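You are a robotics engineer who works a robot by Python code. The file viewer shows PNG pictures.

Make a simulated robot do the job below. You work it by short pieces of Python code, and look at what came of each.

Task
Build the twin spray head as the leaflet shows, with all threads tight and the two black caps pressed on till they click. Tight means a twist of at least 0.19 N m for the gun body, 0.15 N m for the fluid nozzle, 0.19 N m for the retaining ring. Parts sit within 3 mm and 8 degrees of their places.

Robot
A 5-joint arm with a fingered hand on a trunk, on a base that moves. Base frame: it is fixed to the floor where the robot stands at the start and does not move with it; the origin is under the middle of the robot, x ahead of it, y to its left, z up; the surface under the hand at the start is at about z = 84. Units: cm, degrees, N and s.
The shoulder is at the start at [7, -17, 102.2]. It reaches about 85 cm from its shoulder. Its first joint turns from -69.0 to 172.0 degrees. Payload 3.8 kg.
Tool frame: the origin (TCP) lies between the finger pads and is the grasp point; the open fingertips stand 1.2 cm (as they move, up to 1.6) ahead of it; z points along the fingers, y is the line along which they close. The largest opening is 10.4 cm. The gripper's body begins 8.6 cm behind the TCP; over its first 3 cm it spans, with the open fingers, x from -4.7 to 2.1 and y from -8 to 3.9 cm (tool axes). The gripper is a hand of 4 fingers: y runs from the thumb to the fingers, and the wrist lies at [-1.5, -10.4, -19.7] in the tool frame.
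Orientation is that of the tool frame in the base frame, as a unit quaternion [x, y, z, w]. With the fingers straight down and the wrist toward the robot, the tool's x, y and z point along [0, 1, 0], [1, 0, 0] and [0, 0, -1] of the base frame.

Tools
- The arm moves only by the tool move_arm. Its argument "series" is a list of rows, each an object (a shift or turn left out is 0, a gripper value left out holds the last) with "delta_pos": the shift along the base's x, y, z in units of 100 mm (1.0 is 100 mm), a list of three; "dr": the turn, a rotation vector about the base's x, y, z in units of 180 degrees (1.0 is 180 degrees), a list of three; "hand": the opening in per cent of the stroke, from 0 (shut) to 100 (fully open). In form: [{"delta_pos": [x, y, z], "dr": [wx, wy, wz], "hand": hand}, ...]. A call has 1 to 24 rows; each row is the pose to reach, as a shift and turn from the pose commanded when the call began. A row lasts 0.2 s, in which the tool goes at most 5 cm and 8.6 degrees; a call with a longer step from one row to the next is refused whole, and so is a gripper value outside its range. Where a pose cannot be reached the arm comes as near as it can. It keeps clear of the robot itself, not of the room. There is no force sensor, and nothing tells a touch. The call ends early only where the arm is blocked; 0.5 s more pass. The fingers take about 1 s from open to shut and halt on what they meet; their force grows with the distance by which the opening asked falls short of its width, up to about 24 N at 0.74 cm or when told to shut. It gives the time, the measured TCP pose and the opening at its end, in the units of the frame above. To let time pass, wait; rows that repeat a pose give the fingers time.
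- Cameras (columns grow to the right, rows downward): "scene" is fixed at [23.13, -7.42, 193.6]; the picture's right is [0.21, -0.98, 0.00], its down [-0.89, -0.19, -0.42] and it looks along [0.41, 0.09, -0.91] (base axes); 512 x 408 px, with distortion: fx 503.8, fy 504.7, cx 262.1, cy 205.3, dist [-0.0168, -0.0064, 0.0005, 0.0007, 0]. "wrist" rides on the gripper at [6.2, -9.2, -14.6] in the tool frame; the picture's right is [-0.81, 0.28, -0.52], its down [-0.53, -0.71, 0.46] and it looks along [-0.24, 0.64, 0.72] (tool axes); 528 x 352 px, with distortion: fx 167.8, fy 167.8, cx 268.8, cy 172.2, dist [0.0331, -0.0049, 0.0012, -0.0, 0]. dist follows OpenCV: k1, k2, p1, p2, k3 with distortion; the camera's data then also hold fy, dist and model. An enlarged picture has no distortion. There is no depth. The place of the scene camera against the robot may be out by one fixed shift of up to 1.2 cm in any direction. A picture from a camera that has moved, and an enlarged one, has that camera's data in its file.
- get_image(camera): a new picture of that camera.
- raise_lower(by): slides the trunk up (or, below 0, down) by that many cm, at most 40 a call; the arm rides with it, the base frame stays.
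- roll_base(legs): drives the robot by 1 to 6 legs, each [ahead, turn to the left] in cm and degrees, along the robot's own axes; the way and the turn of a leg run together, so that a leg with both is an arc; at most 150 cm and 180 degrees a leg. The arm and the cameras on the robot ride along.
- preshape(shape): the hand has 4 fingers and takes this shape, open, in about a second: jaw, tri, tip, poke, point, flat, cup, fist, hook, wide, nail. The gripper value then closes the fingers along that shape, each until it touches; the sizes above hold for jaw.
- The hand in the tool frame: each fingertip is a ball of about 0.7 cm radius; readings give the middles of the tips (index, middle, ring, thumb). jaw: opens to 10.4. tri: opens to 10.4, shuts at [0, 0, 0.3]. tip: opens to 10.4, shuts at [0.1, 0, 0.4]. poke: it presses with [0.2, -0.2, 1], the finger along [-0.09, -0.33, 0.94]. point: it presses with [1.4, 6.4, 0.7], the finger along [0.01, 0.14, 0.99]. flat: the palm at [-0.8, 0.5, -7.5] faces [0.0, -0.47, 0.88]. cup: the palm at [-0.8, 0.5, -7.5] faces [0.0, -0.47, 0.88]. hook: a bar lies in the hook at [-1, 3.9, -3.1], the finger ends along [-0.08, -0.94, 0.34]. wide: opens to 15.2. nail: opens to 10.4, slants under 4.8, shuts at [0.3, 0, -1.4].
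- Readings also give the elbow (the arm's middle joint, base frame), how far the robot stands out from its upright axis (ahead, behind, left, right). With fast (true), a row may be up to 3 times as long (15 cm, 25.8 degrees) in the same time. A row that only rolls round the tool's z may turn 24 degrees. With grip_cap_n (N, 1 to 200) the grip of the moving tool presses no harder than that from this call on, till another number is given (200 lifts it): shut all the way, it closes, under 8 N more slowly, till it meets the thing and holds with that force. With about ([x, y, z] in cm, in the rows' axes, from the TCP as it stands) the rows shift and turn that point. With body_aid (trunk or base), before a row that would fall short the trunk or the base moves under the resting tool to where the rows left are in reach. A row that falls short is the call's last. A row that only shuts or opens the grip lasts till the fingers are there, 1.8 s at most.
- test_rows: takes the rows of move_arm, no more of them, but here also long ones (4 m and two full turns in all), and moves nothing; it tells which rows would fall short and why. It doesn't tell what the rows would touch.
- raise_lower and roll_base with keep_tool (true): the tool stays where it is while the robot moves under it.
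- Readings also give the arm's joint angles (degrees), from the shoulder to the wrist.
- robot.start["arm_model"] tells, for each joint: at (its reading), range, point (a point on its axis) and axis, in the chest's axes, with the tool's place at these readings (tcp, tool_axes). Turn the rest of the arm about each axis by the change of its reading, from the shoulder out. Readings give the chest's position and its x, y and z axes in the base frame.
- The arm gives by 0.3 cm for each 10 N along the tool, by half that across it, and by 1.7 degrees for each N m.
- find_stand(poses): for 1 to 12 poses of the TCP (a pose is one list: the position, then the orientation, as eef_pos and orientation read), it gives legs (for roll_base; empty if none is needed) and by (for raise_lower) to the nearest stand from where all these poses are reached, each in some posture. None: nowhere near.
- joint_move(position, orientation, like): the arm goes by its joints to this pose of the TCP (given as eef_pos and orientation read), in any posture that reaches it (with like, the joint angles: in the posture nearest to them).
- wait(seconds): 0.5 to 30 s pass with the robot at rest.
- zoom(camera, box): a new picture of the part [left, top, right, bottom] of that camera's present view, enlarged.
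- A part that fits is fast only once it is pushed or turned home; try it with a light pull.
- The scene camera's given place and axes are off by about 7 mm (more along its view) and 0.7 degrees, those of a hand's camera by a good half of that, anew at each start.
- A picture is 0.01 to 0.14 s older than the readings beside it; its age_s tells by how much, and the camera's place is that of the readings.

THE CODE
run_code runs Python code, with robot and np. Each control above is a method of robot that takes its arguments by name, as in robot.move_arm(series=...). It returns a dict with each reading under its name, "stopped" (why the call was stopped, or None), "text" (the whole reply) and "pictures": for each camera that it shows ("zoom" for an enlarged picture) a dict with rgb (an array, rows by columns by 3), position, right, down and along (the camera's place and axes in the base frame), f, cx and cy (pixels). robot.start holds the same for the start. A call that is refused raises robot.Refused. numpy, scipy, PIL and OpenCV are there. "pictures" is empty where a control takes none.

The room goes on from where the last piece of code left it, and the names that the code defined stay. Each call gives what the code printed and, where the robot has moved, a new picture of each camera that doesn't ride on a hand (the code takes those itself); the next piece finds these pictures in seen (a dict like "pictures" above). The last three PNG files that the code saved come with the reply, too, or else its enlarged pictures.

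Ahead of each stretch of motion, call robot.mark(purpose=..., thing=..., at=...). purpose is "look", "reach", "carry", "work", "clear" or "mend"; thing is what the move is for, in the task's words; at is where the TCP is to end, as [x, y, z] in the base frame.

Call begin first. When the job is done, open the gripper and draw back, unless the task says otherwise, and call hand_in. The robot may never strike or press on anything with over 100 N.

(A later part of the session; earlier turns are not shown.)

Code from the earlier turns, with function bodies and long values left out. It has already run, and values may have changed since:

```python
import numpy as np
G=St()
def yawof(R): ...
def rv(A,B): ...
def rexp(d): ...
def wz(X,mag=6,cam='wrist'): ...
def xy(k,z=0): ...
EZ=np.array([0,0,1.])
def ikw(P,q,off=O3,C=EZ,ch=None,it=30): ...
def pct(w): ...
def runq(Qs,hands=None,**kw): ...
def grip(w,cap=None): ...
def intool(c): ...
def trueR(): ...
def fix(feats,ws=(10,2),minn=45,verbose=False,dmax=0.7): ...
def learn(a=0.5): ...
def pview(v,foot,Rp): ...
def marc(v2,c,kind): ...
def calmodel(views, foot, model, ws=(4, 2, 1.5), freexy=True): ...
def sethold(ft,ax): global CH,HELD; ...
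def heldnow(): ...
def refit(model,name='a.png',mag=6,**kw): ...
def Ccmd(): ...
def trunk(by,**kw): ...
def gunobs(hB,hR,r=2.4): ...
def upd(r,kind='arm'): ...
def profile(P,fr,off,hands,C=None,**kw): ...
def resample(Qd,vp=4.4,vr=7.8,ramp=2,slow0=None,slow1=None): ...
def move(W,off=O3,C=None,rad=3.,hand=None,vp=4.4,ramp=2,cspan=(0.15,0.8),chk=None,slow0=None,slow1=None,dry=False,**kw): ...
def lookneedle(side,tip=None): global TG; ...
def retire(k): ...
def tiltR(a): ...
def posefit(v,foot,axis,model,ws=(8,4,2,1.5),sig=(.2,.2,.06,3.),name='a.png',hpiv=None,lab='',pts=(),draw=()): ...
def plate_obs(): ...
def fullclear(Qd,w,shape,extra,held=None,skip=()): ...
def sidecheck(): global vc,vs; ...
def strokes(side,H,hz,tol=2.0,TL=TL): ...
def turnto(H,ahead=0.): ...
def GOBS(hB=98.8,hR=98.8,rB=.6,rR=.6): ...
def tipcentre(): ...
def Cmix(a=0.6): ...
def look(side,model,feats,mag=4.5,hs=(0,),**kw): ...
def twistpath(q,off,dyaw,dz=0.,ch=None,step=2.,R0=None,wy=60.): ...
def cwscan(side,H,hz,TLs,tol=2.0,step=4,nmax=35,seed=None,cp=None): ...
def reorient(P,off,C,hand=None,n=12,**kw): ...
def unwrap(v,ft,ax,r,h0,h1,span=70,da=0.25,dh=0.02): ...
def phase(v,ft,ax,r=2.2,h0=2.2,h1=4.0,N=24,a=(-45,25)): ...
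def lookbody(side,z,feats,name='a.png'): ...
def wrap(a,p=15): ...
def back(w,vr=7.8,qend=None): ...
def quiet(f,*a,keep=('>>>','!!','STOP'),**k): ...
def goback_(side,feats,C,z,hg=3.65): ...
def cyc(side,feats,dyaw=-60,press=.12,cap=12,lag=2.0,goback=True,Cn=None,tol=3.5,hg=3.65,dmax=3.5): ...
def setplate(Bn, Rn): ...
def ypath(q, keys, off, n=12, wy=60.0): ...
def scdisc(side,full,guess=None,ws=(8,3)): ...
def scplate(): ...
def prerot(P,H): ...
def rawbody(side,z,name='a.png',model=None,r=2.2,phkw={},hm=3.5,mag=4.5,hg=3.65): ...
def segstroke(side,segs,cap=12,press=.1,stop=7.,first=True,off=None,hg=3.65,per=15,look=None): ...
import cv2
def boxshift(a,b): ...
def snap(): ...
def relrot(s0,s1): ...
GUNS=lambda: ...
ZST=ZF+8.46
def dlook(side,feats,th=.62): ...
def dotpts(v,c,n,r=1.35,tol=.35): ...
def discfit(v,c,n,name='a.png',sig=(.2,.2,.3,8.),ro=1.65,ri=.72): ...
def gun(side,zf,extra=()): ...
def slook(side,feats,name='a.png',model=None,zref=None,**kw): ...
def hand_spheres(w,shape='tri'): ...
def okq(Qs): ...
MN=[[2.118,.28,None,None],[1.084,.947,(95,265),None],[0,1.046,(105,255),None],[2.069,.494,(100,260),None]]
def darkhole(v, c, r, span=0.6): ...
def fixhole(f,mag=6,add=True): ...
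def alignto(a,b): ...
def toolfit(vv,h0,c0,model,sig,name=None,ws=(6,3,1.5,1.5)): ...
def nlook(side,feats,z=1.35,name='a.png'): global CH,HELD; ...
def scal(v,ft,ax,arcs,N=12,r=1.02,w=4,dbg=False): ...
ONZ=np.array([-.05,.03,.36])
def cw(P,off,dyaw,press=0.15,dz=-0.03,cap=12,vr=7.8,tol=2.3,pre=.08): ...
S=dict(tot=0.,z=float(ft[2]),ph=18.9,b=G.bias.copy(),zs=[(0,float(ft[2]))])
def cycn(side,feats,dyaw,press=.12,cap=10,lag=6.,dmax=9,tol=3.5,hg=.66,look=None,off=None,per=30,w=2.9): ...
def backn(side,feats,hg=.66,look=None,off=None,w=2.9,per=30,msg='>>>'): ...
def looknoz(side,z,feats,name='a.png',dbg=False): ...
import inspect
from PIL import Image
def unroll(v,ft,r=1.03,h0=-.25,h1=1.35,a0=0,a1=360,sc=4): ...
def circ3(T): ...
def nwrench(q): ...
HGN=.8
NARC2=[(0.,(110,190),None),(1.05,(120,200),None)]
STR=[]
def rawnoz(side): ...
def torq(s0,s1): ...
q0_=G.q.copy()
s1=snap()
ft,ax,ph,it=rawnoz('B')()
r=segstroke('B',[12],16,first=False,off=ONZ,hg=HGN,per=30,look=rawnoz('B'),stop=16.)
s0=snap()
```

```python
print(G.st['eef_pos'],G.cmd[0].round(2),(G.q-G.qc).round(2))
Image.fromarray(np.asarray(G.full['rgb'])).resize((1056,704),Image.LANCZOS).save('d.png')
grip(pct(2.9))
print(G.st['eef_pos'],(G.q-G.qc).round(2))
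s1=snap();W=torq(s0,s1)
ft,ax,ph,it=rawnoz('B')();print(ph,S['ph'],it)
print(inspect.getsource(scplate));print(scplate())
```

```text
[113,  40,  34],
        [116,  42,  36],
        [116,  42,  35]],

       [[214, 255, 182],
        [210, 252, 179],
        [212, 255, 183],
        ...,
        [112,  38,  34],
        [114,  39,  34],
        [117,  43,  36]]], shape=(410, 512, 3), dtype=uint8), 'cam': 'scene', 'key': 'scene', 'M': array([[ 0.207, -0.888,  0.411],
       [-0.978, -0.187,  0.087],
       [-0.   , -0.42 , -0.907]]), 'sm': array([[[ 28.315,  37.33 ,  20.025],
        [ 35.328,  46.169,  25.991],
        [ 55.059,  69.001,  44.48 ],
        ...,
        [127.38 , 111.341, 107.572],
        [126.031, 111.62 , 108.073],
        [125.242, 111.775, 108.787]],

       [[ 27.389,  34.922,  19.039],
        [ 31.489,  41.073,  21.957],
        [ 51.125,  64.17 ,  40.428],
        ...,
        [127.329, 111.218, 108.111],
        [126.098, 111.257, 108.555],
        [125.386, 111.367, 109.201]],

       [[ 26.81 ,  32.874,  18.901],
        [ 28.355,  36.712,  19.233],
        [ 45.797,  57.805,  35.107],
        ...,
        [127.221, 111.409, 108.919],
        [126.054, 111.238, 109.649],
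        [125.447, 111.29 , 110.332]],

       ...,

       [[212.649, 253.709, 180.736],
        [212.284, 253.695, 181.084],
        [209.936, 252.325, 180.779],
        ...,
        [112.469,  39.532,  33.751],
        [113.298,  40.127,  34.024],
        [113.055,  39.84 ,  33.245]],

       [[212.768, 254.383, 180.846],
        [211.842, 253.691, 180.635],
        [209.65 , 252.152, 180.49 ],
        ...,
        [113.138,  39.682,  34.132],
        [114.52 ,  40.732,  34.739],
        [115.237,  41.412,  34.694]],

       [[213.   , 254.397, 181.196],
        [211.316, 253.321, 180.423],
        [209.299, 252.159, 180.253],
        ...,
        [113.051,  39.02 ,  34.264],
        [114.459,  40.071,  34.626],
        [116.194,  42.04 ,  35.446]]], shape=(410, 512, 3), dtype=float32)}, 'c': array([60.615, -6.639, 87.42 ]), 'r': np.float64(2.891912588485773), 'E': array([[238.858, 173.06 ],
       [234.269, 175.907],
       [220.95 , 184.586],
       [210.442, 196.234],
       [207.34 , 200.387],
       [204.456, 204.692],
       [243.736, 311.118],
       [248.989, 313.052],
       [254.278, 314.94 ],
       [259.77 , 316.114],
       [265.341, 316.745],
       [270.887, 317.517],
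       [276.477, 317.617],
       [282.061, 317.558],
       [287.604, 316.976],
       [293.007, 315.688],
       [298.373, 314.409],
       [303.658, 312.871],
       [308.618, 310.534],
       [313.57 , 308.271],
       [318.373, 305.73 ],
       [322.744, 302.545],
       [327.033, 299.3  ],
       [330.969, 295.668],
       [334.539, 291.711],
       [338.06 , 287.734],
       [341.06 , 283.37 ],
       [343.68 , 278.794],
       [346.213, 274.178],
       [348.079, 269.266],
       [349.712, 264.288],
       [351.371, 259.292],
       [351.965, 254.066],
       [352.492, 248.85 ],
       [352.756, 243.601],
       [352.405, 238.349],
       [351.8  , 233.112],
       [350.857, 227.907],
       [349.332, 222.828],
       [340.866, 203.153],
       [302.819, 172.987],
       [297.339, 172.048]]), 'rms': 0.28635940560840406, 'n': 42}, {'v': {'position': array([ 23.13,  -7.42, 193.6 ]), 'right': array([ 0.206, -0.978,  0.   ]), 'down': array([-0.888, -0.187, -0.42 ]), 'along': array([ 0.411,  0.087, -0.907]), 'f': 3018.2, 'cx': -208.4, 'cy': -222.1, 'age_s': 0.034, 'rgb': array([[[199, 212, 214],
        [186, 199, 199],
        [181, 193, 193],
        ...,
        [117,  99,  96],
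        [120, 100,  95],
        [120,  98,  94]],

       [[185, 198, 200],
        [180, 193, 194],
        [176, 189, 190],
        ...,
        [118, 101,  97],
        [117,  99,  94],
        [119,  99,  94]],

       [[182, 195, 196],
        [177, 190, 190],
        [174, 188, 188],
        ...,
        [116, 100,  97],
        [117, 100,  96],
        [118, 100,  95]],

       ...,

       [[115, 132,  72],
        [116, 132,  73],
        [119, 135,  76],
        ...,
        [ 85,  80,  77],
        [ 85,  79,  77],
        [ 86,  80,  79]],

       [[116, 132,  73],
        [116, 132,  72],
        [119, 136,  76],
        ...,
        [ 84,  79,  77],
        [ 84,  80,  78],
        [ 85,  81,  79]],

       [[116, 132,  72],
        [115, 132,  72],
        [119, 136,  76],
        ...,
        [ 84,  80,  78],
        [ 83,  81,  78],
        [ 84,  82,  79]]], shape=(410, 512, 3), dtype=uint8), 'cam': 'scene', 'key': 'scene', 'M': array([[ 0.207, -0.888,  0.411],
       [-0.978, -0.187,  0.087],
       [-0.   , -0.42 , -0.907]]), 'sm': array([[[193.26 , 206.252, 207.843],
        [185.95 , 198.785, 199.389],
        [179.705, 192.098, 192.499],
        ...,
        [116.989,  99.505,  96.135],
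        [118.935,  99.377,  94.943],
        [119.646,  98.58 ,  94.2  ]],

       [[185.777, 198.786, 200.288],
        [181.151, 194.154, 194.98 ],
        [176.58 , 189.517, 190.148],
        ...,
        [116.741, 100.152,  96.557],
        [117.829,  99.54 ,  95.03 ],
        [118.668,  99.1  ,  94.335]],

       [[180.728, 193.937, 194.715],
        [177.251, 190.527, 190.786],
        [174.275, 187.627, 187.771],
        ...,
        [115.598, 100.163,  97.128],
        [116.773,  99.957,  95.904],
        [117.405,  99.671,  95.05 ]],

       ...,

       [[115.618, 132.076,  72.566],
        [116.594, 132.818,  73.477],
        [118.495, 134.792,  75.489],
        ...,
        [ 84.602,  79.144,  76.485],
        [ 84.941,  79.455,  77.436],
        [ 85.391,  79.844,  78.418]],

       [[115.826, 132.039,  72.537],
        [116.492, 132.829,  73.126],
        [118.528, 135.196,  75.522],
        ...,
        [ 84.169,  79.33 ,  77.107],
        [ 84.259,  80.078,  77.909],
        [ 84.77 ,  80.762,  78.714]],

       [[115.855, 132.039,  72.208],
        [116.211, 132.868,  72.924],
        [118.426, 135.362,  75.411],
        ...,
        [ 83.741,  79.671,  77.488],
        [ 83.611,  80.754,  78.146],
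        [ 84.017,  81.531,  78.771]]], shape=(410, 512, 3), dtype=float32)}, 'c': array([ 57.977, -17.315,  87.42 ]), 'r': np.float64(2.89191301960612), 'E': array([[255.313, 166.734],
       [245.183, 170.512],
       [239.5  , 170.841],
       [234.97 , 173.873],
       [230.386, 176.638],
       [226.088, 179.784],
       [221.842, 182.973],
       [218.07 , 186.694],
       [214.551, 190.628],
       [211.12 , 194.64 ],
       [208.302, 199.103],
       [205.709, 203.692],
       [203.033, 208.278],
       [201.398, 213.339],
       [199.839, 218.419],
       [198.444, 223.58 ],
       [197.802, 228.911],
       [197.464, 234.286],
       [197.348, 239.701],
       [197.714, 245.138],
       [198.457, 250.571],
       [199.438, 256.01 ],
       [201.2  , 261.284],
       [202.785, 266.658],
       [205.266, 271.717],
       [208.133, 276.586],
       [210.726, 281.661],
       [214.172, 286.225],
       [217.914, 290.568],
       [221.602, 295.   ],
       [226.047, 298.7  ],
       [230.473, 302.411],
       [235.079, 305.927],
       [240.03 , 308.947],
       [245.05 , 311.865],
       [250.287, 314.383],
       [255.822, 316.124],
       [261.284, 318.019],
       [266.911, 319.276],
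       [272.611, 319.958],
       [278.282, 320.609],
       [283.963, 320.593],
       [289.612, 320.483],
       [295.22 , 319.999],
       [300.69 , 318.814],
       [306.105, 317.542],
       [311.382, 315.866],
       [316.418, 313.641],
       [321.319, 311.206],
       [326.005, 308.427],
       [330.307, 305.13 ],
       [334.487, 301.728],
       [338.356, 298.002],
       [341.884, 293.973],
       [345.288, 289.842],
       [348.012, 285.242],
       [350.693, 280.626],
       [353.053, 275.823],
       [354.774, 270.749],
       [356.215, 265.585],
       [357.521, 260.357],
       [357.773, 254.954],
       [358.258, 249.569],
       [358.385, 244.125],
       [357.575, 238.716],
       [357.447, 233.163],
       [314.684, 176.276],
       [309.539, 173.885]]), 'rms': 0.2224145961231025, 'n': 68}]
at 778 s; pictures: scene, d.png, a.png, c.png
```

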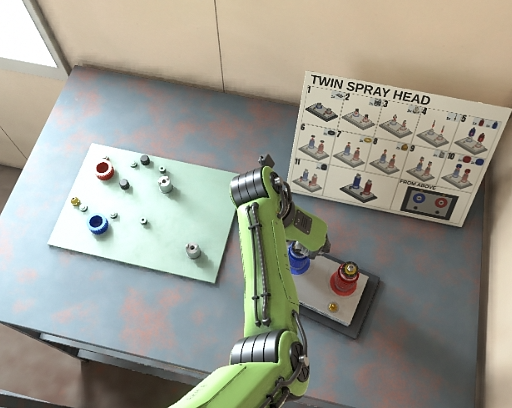

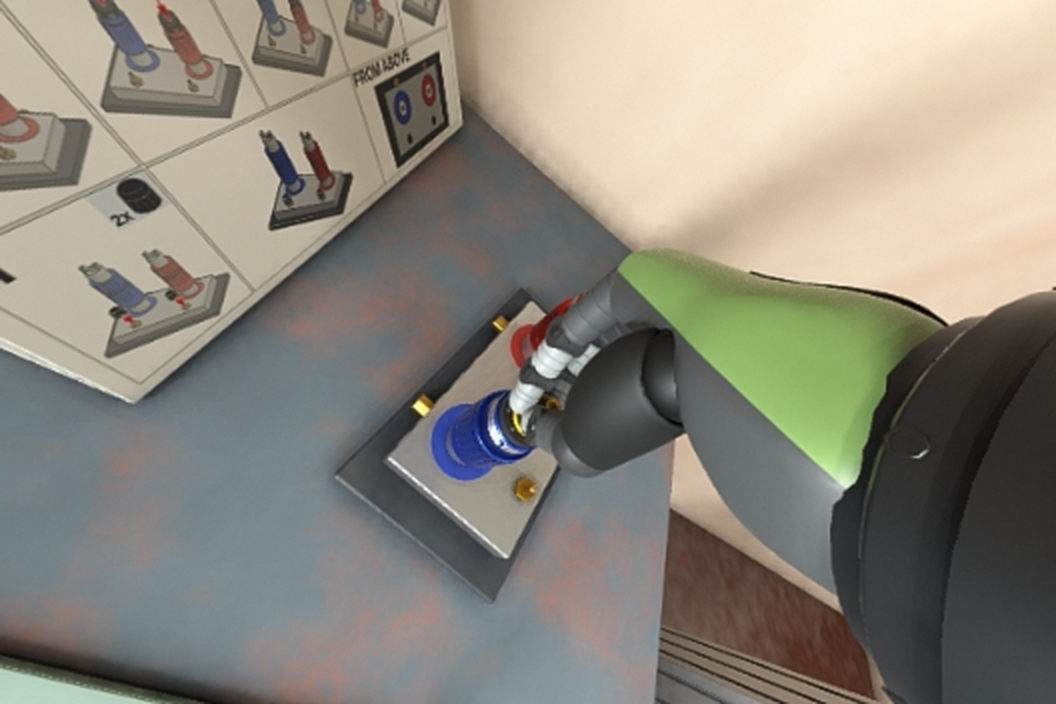

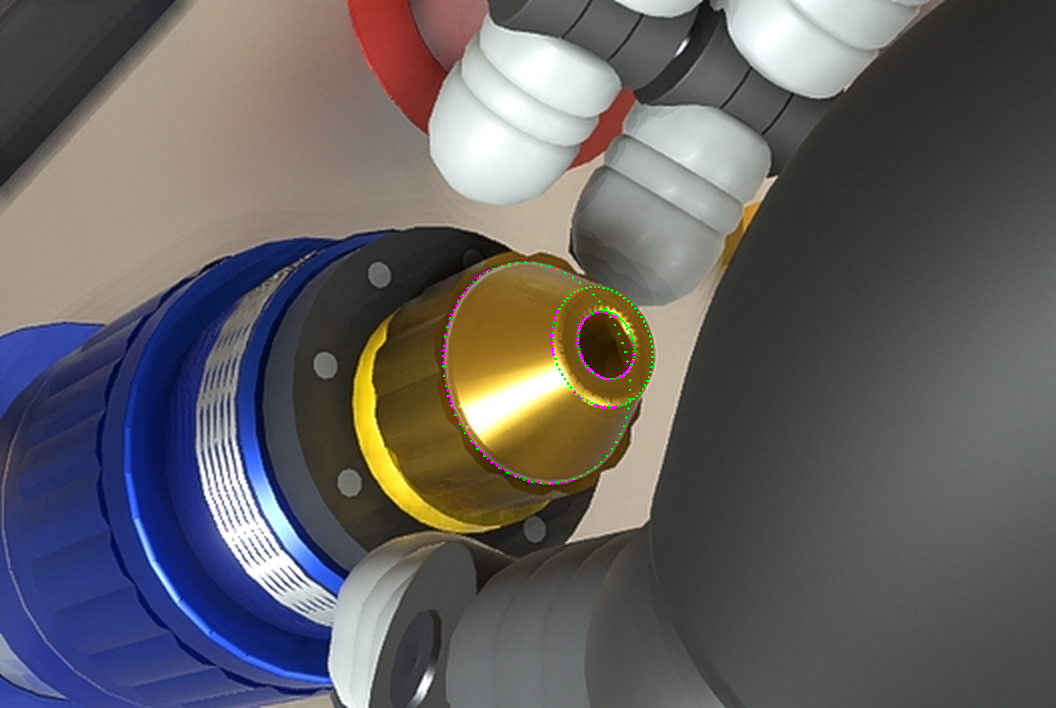

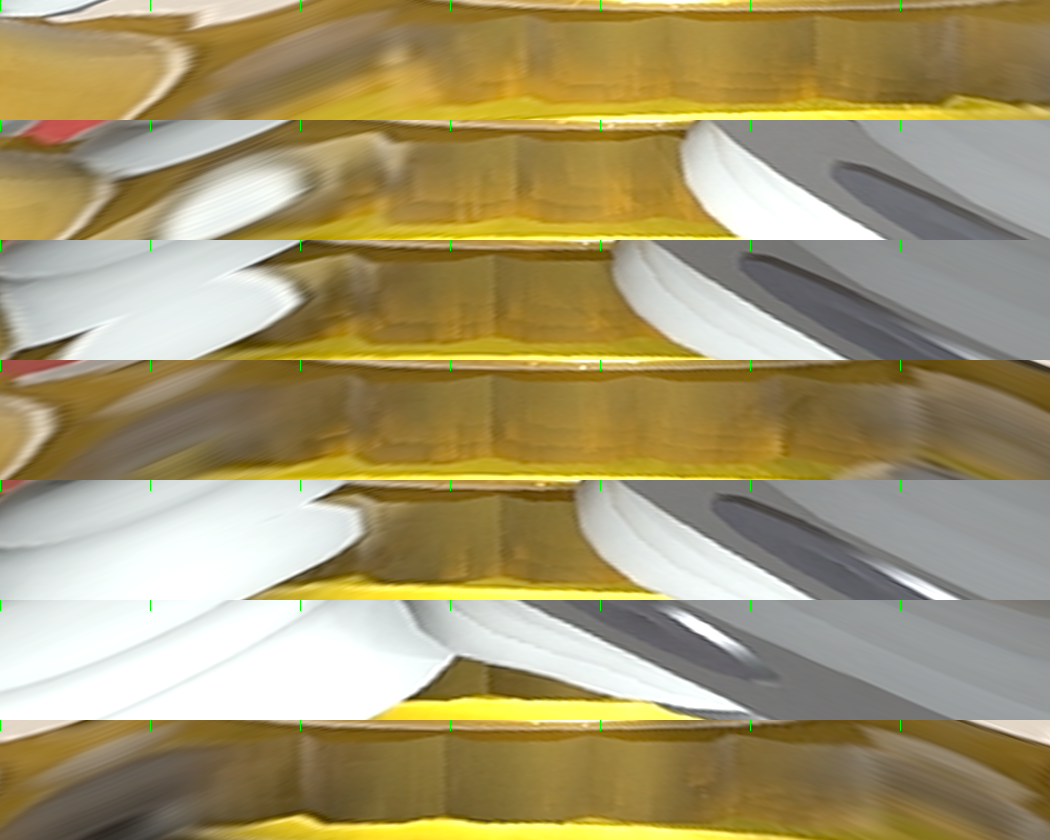

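```python
print(W.round(3),ph,it.round(2),(ft-xy('B',ZST)).round(3))
for l in G.log[-8:]: print(l['time_s'],l['eef_pos'],l['opening'],np.array(l['fingertips'])[[0,1,3]].ravel(),l['joint angles'])
print(G.cmd[0].round(2),G.qc.round(1))
W=torq(s0,s1)
```

```text
[29.566 29.336 15.343 -0.022 -0.311  0.098] (13.2, 0.99) [-0.09  0.09  0.36] [-0.036 -0.042 -1.066]
767.3 [60.65, -6.62, 98.0] 2.94 [ 0.91  2.21  0.4  -0.8   2.21  0.48 -0.19 -2.26  0.32] [28.1, 29.1, 0.0, 52.4, 0.0, -109.2, 126.9]
770.2 [60.72, -6.55, 98.22] 2.93 [ 0.84  2.07  0.37 -0.8   2.21  0.48 -0.19 -2.26  0.32] [3.6, 34.6, 0.0, 86.3, 0.0, -87.5, 79.9]
771.9 [60.72, -6.55, 98.23] 1.24 [ 0.91  1.11  0.23 -0.94  1.39  0.27 -0.12 -1.36  0.15] [8.0, 33.3, 0.0, 81.9, 0.0, -93.9, 89.2]
773.0 [60.76, -6.71, 98.31] 0.99 [ 0.82  0.78  0.32 -0.79  1.21  0.41 -0.15 -1.12  0.19] [11.8, 32.3, 0.0, 77.3, 0.0, -98.8, 97.8]
774.3 [60.76, -6.74, 98.29] 2.84 [ 0.94  2.07  0.4  -0.92  2.21  0.45 -0.09 -2.23  0.3 ] [11.9, 32.3, 0.0, 77.1, 0.0, -98.7, 97.7]
775.8 [60.9, -6.58, 98.36] 0.9 [ 0.86  0.7   0.35 -0.94  0.94  0.27 -0.12 -1.18  0.21] [11.9, 32.3, 0.0, 77.2, 0.0, -98.9, 97.6]
776.9 [61.11, -6.23, 98.66] 0.63 [ 0.93  0.34  0.18 -0.87  1.57  0.57 -0.08 -0.37 -0.05] [16.8, 31.2, 0.0, 71.8, 0.0, -103.3, 105.9]
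778.4 [60.72, -6.62, 98.25] 3.26 [ 0.87  2.21  0.35 -0.9   2.26  0.42  0.   -2.31  0.3 ] [16.1, 31.3, 0.0, 71.8, 0.0, -103.2, 106.0]
[60.36 -6.72 98.16] [  15.3   31.3   72.6 -103.5  106.2]
rot [-0.277  0.551 -0.155] +- [0.028 0.024 0.012] tcp shift [-0.441 -0.436 -0.464] inl [0, 11, 0, 0, 0, 32, 30, 20] of 105 | readings [-0.34  0.47 -0.09] [-0.24  0.59 -0.04] [-0.39 -0.39 -0.41]
wrench on hand [29.376 29.071 15.483  0.163 -0.324  0.091] proj [29.566 29.336 15.343 -0.022 -0.311  0.098] F tool [ 27.9 -31.6 -14.1] n [-1.    0.07  0.04]
at 778 s; pictures: none, as the robot has not moved
```

```python
from scipy.spatial.transform import Rotation as Rot
yw=lambda i:yawof(Rot.from_quat(G.log[i]['orientation']).as_matrix())
zs=S['zs'];rows=[]
for k in range(len(zs)-1):
    i=239+2*k;y0,y1=yw(i),yw(i+1);t0,t1=zs[k][0],zs[k+1][0]
    rows.append((y0,y1,t0,t1));print(k,'hand %.1f -> %.1f (%.1f) nozzle %.1f lag %.1f psi0 %.1f psi1 %.1f'%(y0,y1,y1-y0,t1-t0,(t1-t0)-(y1-y0),(t0-y0-54)%36,(t1-y1-54)%36))
r=np.array(rows)[1:];lag=(r[:,3]-r[:,2])-(r[:,1]-r[:,0]);p0=(r[:,2]-r[:,0]-54)%36;p1=(r[:,3]-r[:,1]-54)%36
print('sd lag',lag.std(),'sd psi1',p1.std(),'slope',np.polyfit(p0,lag,1))
print([round(yw(i),1) for i in range(277,len(G.log))])
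```

```text
0 hand -54.5 -> -117.0 (-62.5) nozzle -57.8 lag 4.7 psi0 0.5 psi1 5.2
1 hand -55.7 -> -132.7 (-77.0) nozzle -70.7 lag 6.3 psi0 15.9 psi1 22.2
2 hand -55.1 -> -132.7 (-77.6) nozzle -72.7 lag 4.9 psi0 16.6 psi1 21.5
3 hand -54.5 -> -132.0 (-77.5) nozzle -72.9 lag 4.6 psi0 15.3 psi1 19.9
4 hand -54.5 -> -132.2 (-77.7) nozzle -73.5 lag 4.2 psi0 14.4 psi1 18.6
5 hand -54.4 -> -132.4 (-77.9) nozzle -70.3 lag 7.6 psi0 12.8 psi1 20.5
6 hand -54.6 -> -132.5 (-77.8) nozzle -70.1 lag 7.7 psi0 14.7 psi1 22.5
7 hand -54.8 -> -132.4 (-77.6) nozzle -72.5 lag 5.1 psi0 16.8 psi1 21.9
8 hand -54.5 -> -132.4 (-77.8) nozzle -72.9 lag 4.9 psi0 16.0 psi1 21.0
9 hand -54.4 -> -132.1 (-77.7) nozzle -71.1 lag 6.6 psi0 15.0 psi1 21.6
10 hand -54.2 -> -131.8 (-77.7) nozzle -72.9 lag 4.8 psi0 15.7 psi1 20.4
11 hand -54.2 -> -132.1 (-77.9) nozzle -74.4 lag 3.5 psi0 14.8 psi1 18.3
12 hand -54.2 -> -132.1 (-77.9) nozzle -71.3 lag 6.6 psi0 12.4 psi1 19.0
13 hand -53.8 -> -132.1 (-78.3) nozzle -72.5 lag 5.8 psi0 12.7 psi1 18.5
14 hand -54.3 -> -131.7 (-77.5) nozzle -70.8 lag 6.7 psi0 12.7 psi1 19.3
15 hand -54.3 -> -133.7 (-79.4) nozzle -73.7 lag 5.7 psi0 13.9 psi1 19.6
16 hand -54.2 -> -134.0 (-79.8) nozzle -74.5 lag 5.3 psi0 12.1 psi1 17.4
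17 hand -54.3 -> -134.2 (-79.9) nozzle -71.6 lag 8.3 psi0 9.7 psi1 18.0
18 hand -54.3 -> -133.9 (-79.6) nozzle -73.9 lag 5.7 psi0 10.1 psi1 15.8
sd lag 1.2576311015449366 sd psi1 1.7845472849113166 slope [-0.307 10.087]
[np.float64(-54.0), np.float64(-75.2), np.float64(-87.4), np.float64(-98.5), np.float64(-109.2), np.float64(-120.3), np.float64(-120.3), np.float64(-54.4), np.float64(-68.0), np.float64(-79.9), np.float64(-79.9), np.float64(-79.9), np.float64(-91.7), np.float64(-91.8)]
at 778 s; pictures: none, as the robot has not moved
```

```python
S['ph']=13.2;S['tot']=-1415.6
def backto(i,w=2.9):
    i0=S['i'];n=max(2,int(np.ceil(abs(i0-i)/6)))
    runq([G.twf[int(round(i0+(i-i0)*(j+1)/n))] for j in range(n)],[pct(w)]*n);S['i']=i;S['y']=yawof(G.R);S['slip']=0.;G.tw=G.twf[:i+1]
def seeN(side):
    ft,ax,ph,it=rawnoz(side)();d=wrap(ph[0]-S['ph'],30);S['tot']+=d;S['ph']=ph[0];print('  d %.1f tot %.1f Psi %.1f'%(d,S['tot'],S['tot']-yawof(G.R)-54),it.round(2),np.array(G.st['fingertips'])[[0,1,3]].ravel())
backto(12);seeN('B')
grip(0,cap=10);seeN('B');S['y']=yawof(G.R);SN=[snap()]
if circ3(np.array(G.st['fingertips'])[[0,1,3]])[1]>1.42:
    r=segstroke('B',[8],10,first=False,off=ONZ,hg=HGN,per=30,look=rawnoz('B'),stop=16.);SN.append(snap())
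```

```text
foot [-0.018 -0.041 -1.06 ] [13.3, 12.9] rt 2.36 bias [0.21 0.06 0.18]
  d -0.2 tot -1415.8 Psi -1403.8 [0.05 0.14 0.4 ] [ 0.87  2.21  0.35 -0.9   2.26  0.42  0.   -2.31  0.3 ]
opening 1.36 [[0.84, 1.38, 0.38], [-1.04, 1.28, 0.36], [-2.47, -0.7, -6.04], [0.02, -1.54, 0.26]]
   foot [-0.024 -0.048 -1.051] [13.6, 12.7] rt 1.59 bias [0.24 0.04 0.18]
  d 0.0 tot -1415.8 Psi -1403.7 [0.02 0.12 0.39] [ 0.84  1.38  0.38 -1.04  1.28  0.36  0.02 -1.54  0.26]
   foot [-0.018 -0.039 -1.086] [18.0, 16.9] rt 1.22 bias [ 0.05 -0.05  0.22]
at 20 hand -7.8 slip 12.2 sum 12.2 tot -1411 q 0.99 intool [0.27 0.06 0.45] plate [0. 0.] lag -0.20 -0.27 dq [ 0.4  0.1 -0.2 -0.4 -0.2] tips [ 0.9   1.05 -0.79  1.   -0.08 -1.06]
at 782 s; pictures: scene, a.png, c.png
```

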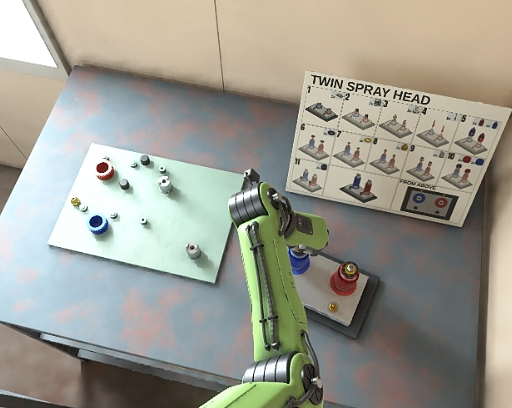

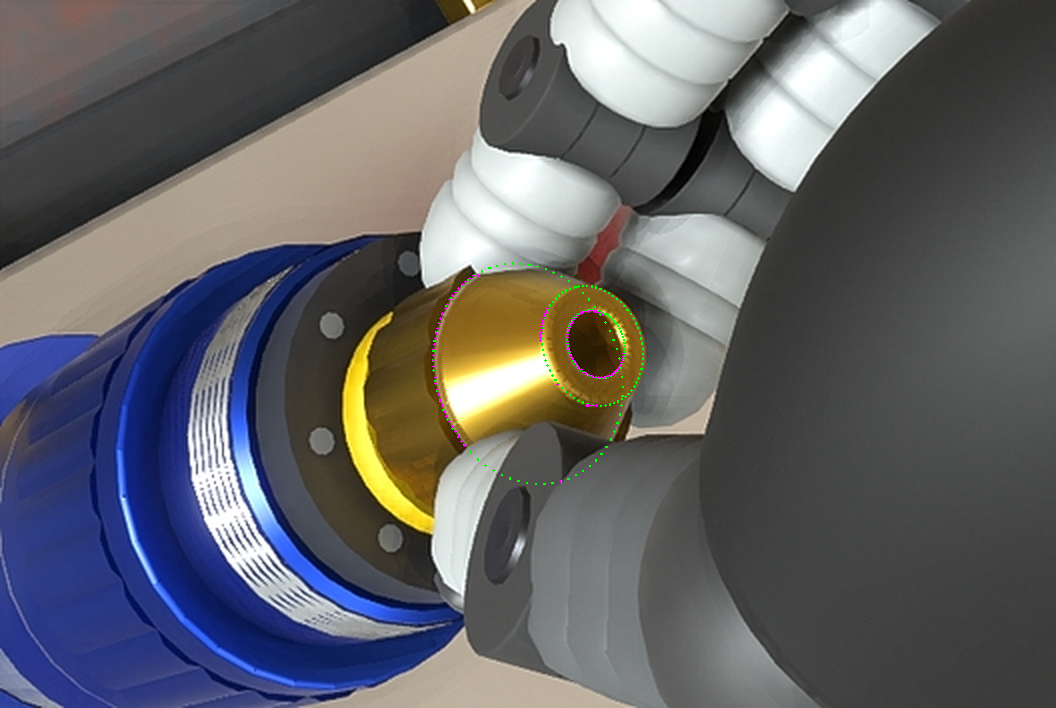

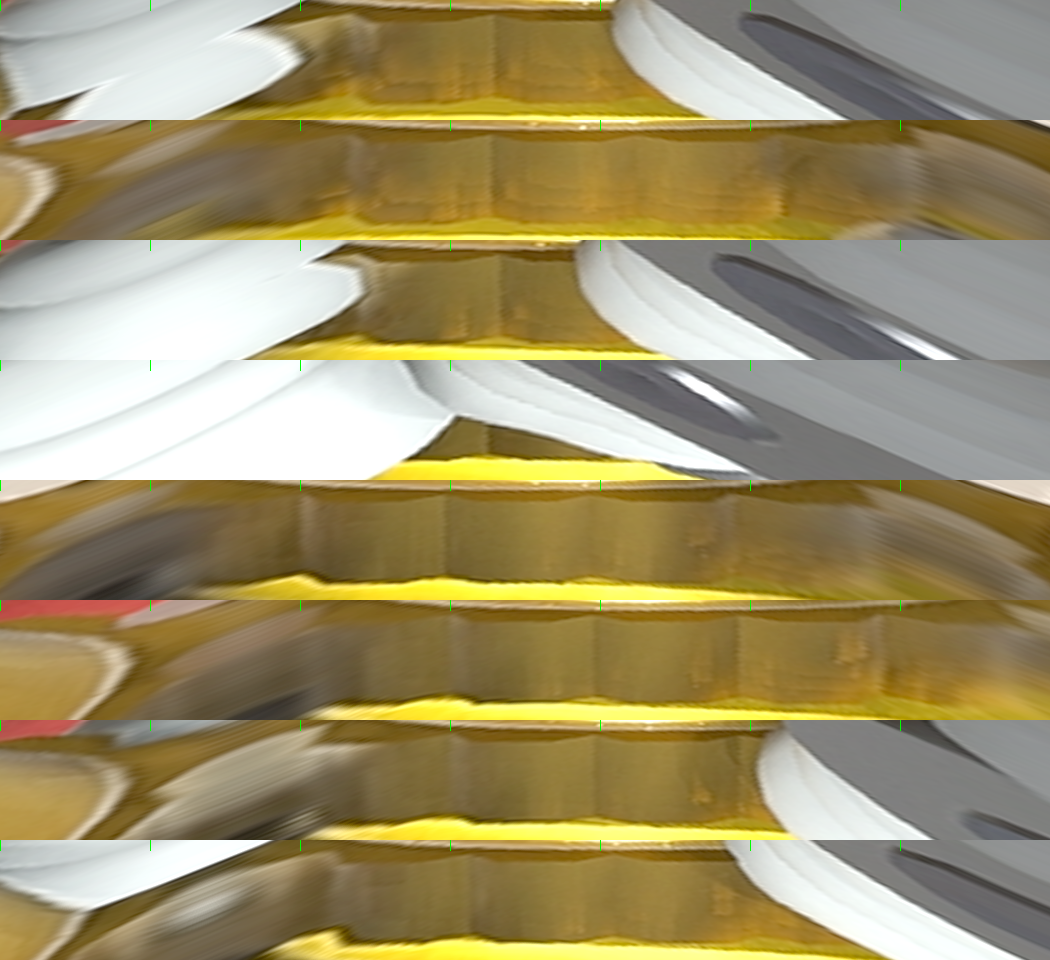

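```python
print(G.st['opening'],G.st['fingertips'],G.q-G.qc)
q0_=G.q.copy()
grip(pct(2.9));s1=snap();W=torq(SN[-1],s1);print((G.q-q0_).round(2));seeN('B')
for l in G.log[-5:]: print(l['time_s'],l['eef_pos'],l['opening'],np.array(l['fingertips'])[[0,1,3]].ravel(),l['joint angles'])
print(robot.start['arm_model'])
```

```text
1.06 [[0.9, 1.05, 0.25], [-0.79, 1.0, 0.29], [-2.5, -0.54, -6.47], [-0.08, -1.06, 0.23]] [ 0.413  0.063 -0.205 -0.385 -0.164]
opening 2.92 [[0.91, 2.14, 0.43], [-0.9, 2.12, 0.3], [-2.47, -0.74, -5.59], [-0.06, -2.31, 0.32]]
rot [ 0.291 -0.11  -0.211] +- [0.017 0.015 0.009] tcp shift [ 0.166  0.117 -0.114] inl [14, 20, 0, 22, 37, 40, 34, 13] of 217 | readings [ 0.24 -0.08 -0.01] [ 0.15 -0.04 -0.06] [ 0.26  0.09 -0.19]
wrench on hand [-11.044  -7.822   3.786  -0.171   0.064   0.124] proj [-11.162  -8.082   3.93   -0.007   0.079   0.134] F tool [-13.1   4.4  -3.7] n [0.99 0.09 0.06]
[ 0.3 -0.2 -0.5  0.3  0. ]
   foot [-0.031 -0.022 -1.064] [18.4, 16.8] rt 2.31 bias [0.22 0.11 0.12]
  d 0.0 tot -1411.4 Psi -1391.5 [0.05 0.14 0.33] [ 0.91  2.14  0.43 -0.9   2.12  0.3  -0.06 -2.31  0.32]
778.4 [60.72, -6.62, 98.25] 3.26 [ 0.87  2.21  0.35 -0.9   2.26  0.42  0.   -2.31  0.3 ] [16.1, 31.3, 0.0, 71.8, 0.0, -103.2, 106.0]
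780.0 [60.54, -6.46, 98.32] 3.1 [ 0.87  2.21  0.35 -0.9   2.26  0.42  0.   -2.31  0.3 ] [7.3, 33.5, 0.0, 82.8, 0.0, -93.4, 87.8]
781.5 [60.58, -6.49, 98.28] 1.36 [ 0.84  1.38  0.38 -1.04  1.28  0.36  0.02 -1.54  0.26] [7.3, 33.5, 0.0, 82.7, 0.0, -93.4, 87.9]
782.3 [60.35, -6.74, 98.36] 1.06 [ 0.9   1.05  0.25 -0.79  1.    0.29 -0.08 -1.06  0.23] [9.5, 32.9, 0.0, 80.3, 0.0, -97.0, 93.4]
783.7 [60.61, -6.65, 98.17] 2.92 [ 0.91  2.14  0.43 -0.9   2.12  0.3  -0.06 -2.31  0.32] [9.8, 32.7, 0.0, 79.8, 0.0, -96.7, 93.4]
{'at': [126.98, -14.23, 0.0, 18.38, 0.0, -108.36, 14.23], 'range': [[-66.0, 170.0], [-23.0, 147.0], [0.0, 0.0], [2.0, 144.0], [0.0, 0.0], [-115.0, 115.0], [-172.0, 172.0]], 'point': [[6.99, -10.04, 0.01], [6.99, -16.95, 0.01], [14.88, -14.45, 5.95], [31.5, -8.6, 22.17], [38.86, -6.26, 27.77], [49.37, -1.76, 43.3], [52.68, -1.76, 38.9]], 'axis': [[0.0, -1.0, 0.0001], [0.6015, -0.0001, -0.7988], [0.0, 0.0, 0.0], [0.1964, -0.9693, 0.1479], [0.0, 0.0, 0.0], [0.1964, -0.9693, 0.1479], [0.6018, 0.0, -0.7987]], 'slides': [False, False, False, False, False, False, False], 'tcp': [59.82, -0.26, 23.57], 'tool_axes': [[0.0, 1.0, 0.0], [1.0, 0.0, 0.0], [0.0, 0.0, -1.0]]}
at 784 s; pictures: scene, a.png, c.png
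```

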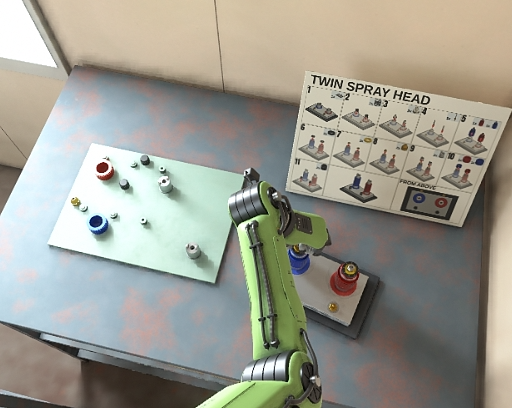

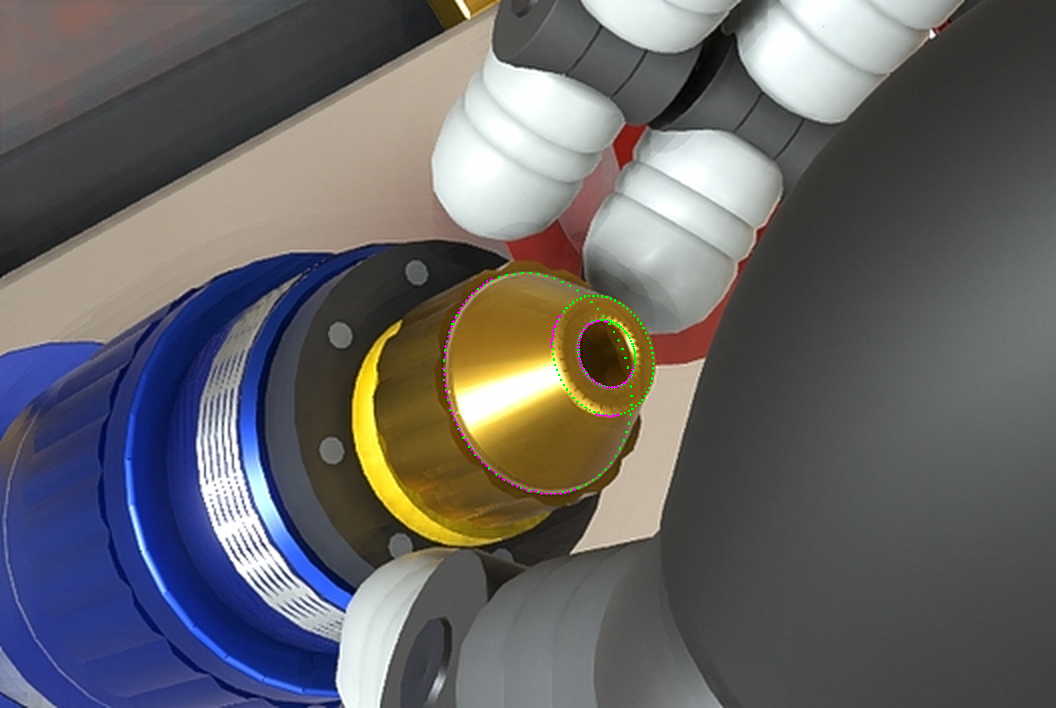

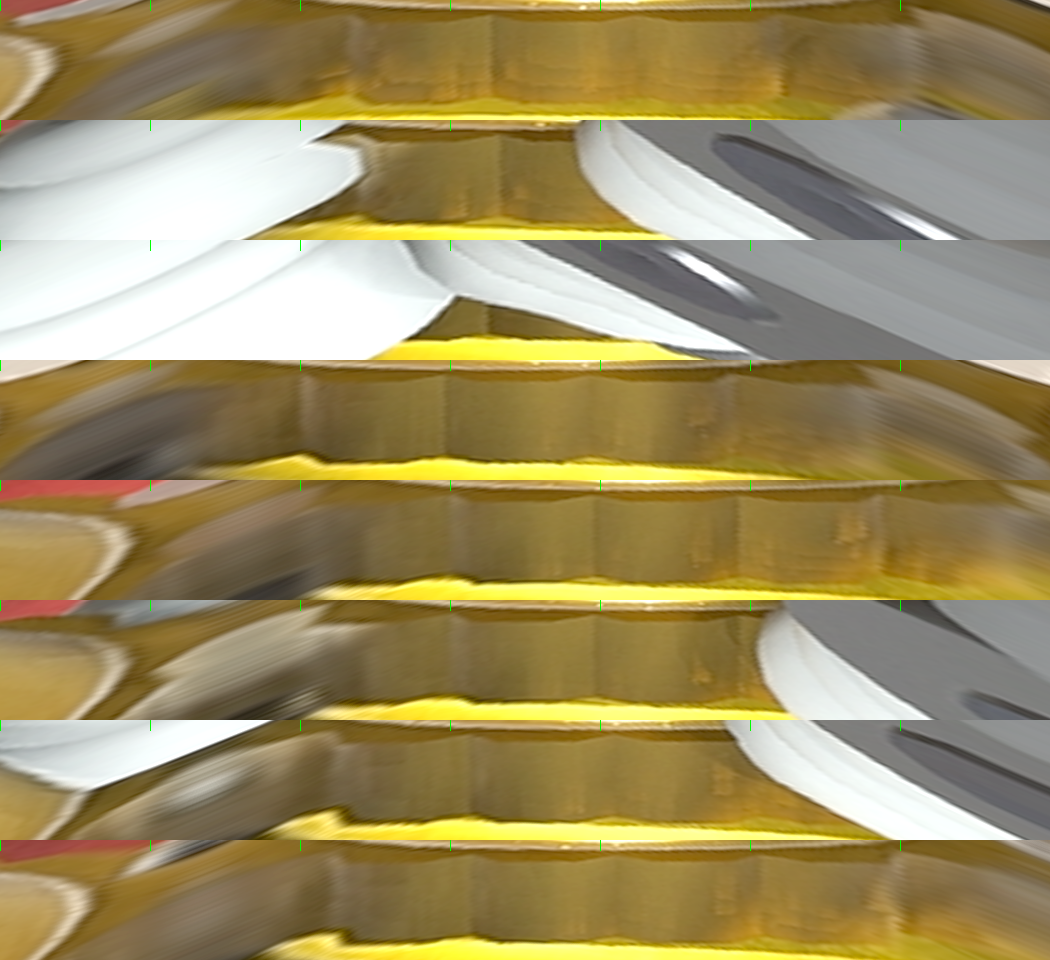

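```python
def stepN(side,d,w):
    i0=S['i'];i1=min(i0+d,len(G.twf)-1);n=max(1,int(np.ceil((i1-i0)/5.5)))
    runq([G.twf[int(round(i0+(i1-i0)*(j+1)/n))] for j in range(n)],[pct(w)]*n);S['i']=i1;G.tw=G.twf[:i1+1]
    seeN(side);print('  i',i1,'opening',G.st['opening'],'lag %.2f %.2f'%(rv(G.R,G.cmd[1])[2],rv(trueR(),G.cmd[1])[2]),'dq',(G.q-G.qc).round(1))
    return circ3(np.array(G.st['fingertips'])[[0,1,3]])[1]
print(G.st['opening'])
grip(pct(1.05),cap=200);seeN('B')
rt=circ3(np.array(G.st['fingertips'])[[0,1,3]])[1]
if rt>1.38: rt=stepN('B',6,1.05)
```

```text
2.92
opening 1.64 [[0.79, 1.23, 0.37], [-0.91, 1.39, 0.17], [-2.52, -0.75, -5.99], [0.09, -1.09, 0.06]]
   foot [-0.031 -0.043 -1.049] [20.3, 17.9] rt 1.36 bias [0.24 0.13 0.18]
  d 1.6 tot -1409.8 Psi -1389.9 [0.02 0.18 0.36] [ 0.79  1.23  0.37 -0.91  1.39  0.17  0.09 -1.09  0.06]
at 785 s; pictures: scene, a.png, c.png
```

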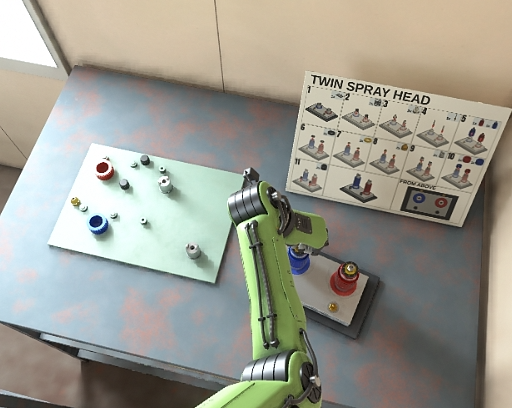

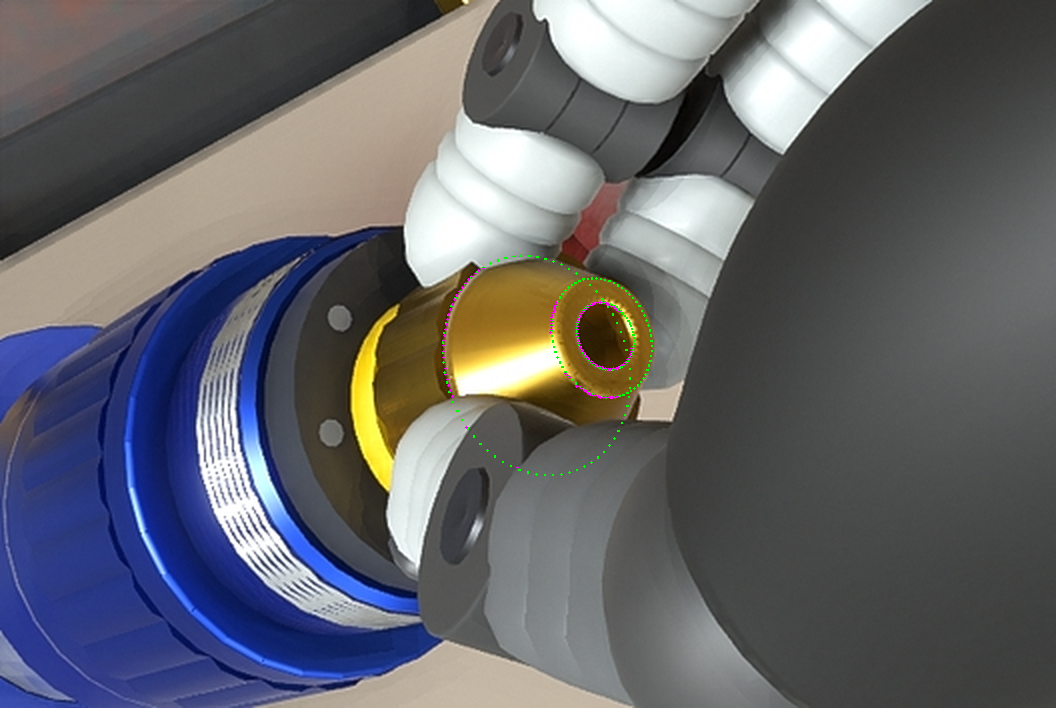

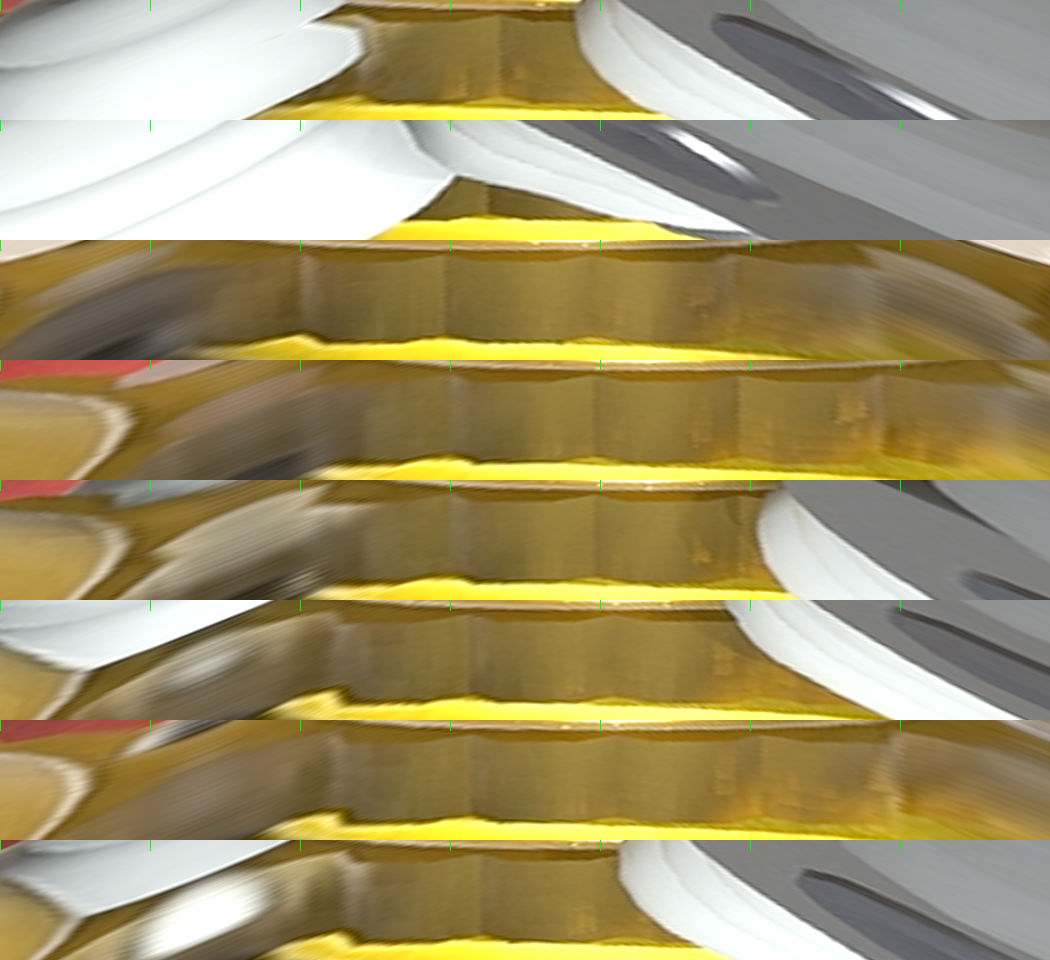

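```python
HGN=.45;S['b']=np.array([.28,.08,.16]);S['z']=ZST-1.06
back(2.9,qend=ikw(xy('B',S['z']+HGN)-S['b'],G.tw0,ONZ,S['C'])[0]);seeN('B')
grip(0,cap=12);seeN('B');print((G.q-G.qc).round(1))
```

```text
foot [ 0.002 -0.042 -1.045] [20.0, 19.7] rt 2.28 bias [0.28 0.08 0.22]
  d 0.8 tot -1409.0 Psi -1410.2 [-0.07  0.07  0.41] [ 0.79  2.18  0.36 -0.78  2.16  0.43  0.01 -2.24  0.31]
opening 1.14 [[0.81, 0.65, 0.3], [-1.01, 1.49, 0.39], [-2.56, -0.78, -6.1], [0.35, -0.85, 0.12]]
code198:12: RuntimeWarning: invalid value encountered in scalar divide
  z=np.sum(zs);return round(float(np.degrees(np.angle(z))/N%(360/N)),1),round(float(abs(z)/np.sum(np.abs(zs))),2)
   foot [-0.016 -0.015 -1.027] [0.0, 0.0] rt 1.37 bias [0.52 0.57 0.56]
  d 10.2 tot -1398.8 Psi -1400.3 [-0.55  0.28  0.74] [ 0.81  0.65  0.3  -1.01  1.49  0.39  0.35 -0.85  0.12]
[ 1.2 -0.1 -0.3 -0.5 -0.4]
at 789 s; pictures: scene, a.png, c.png
```

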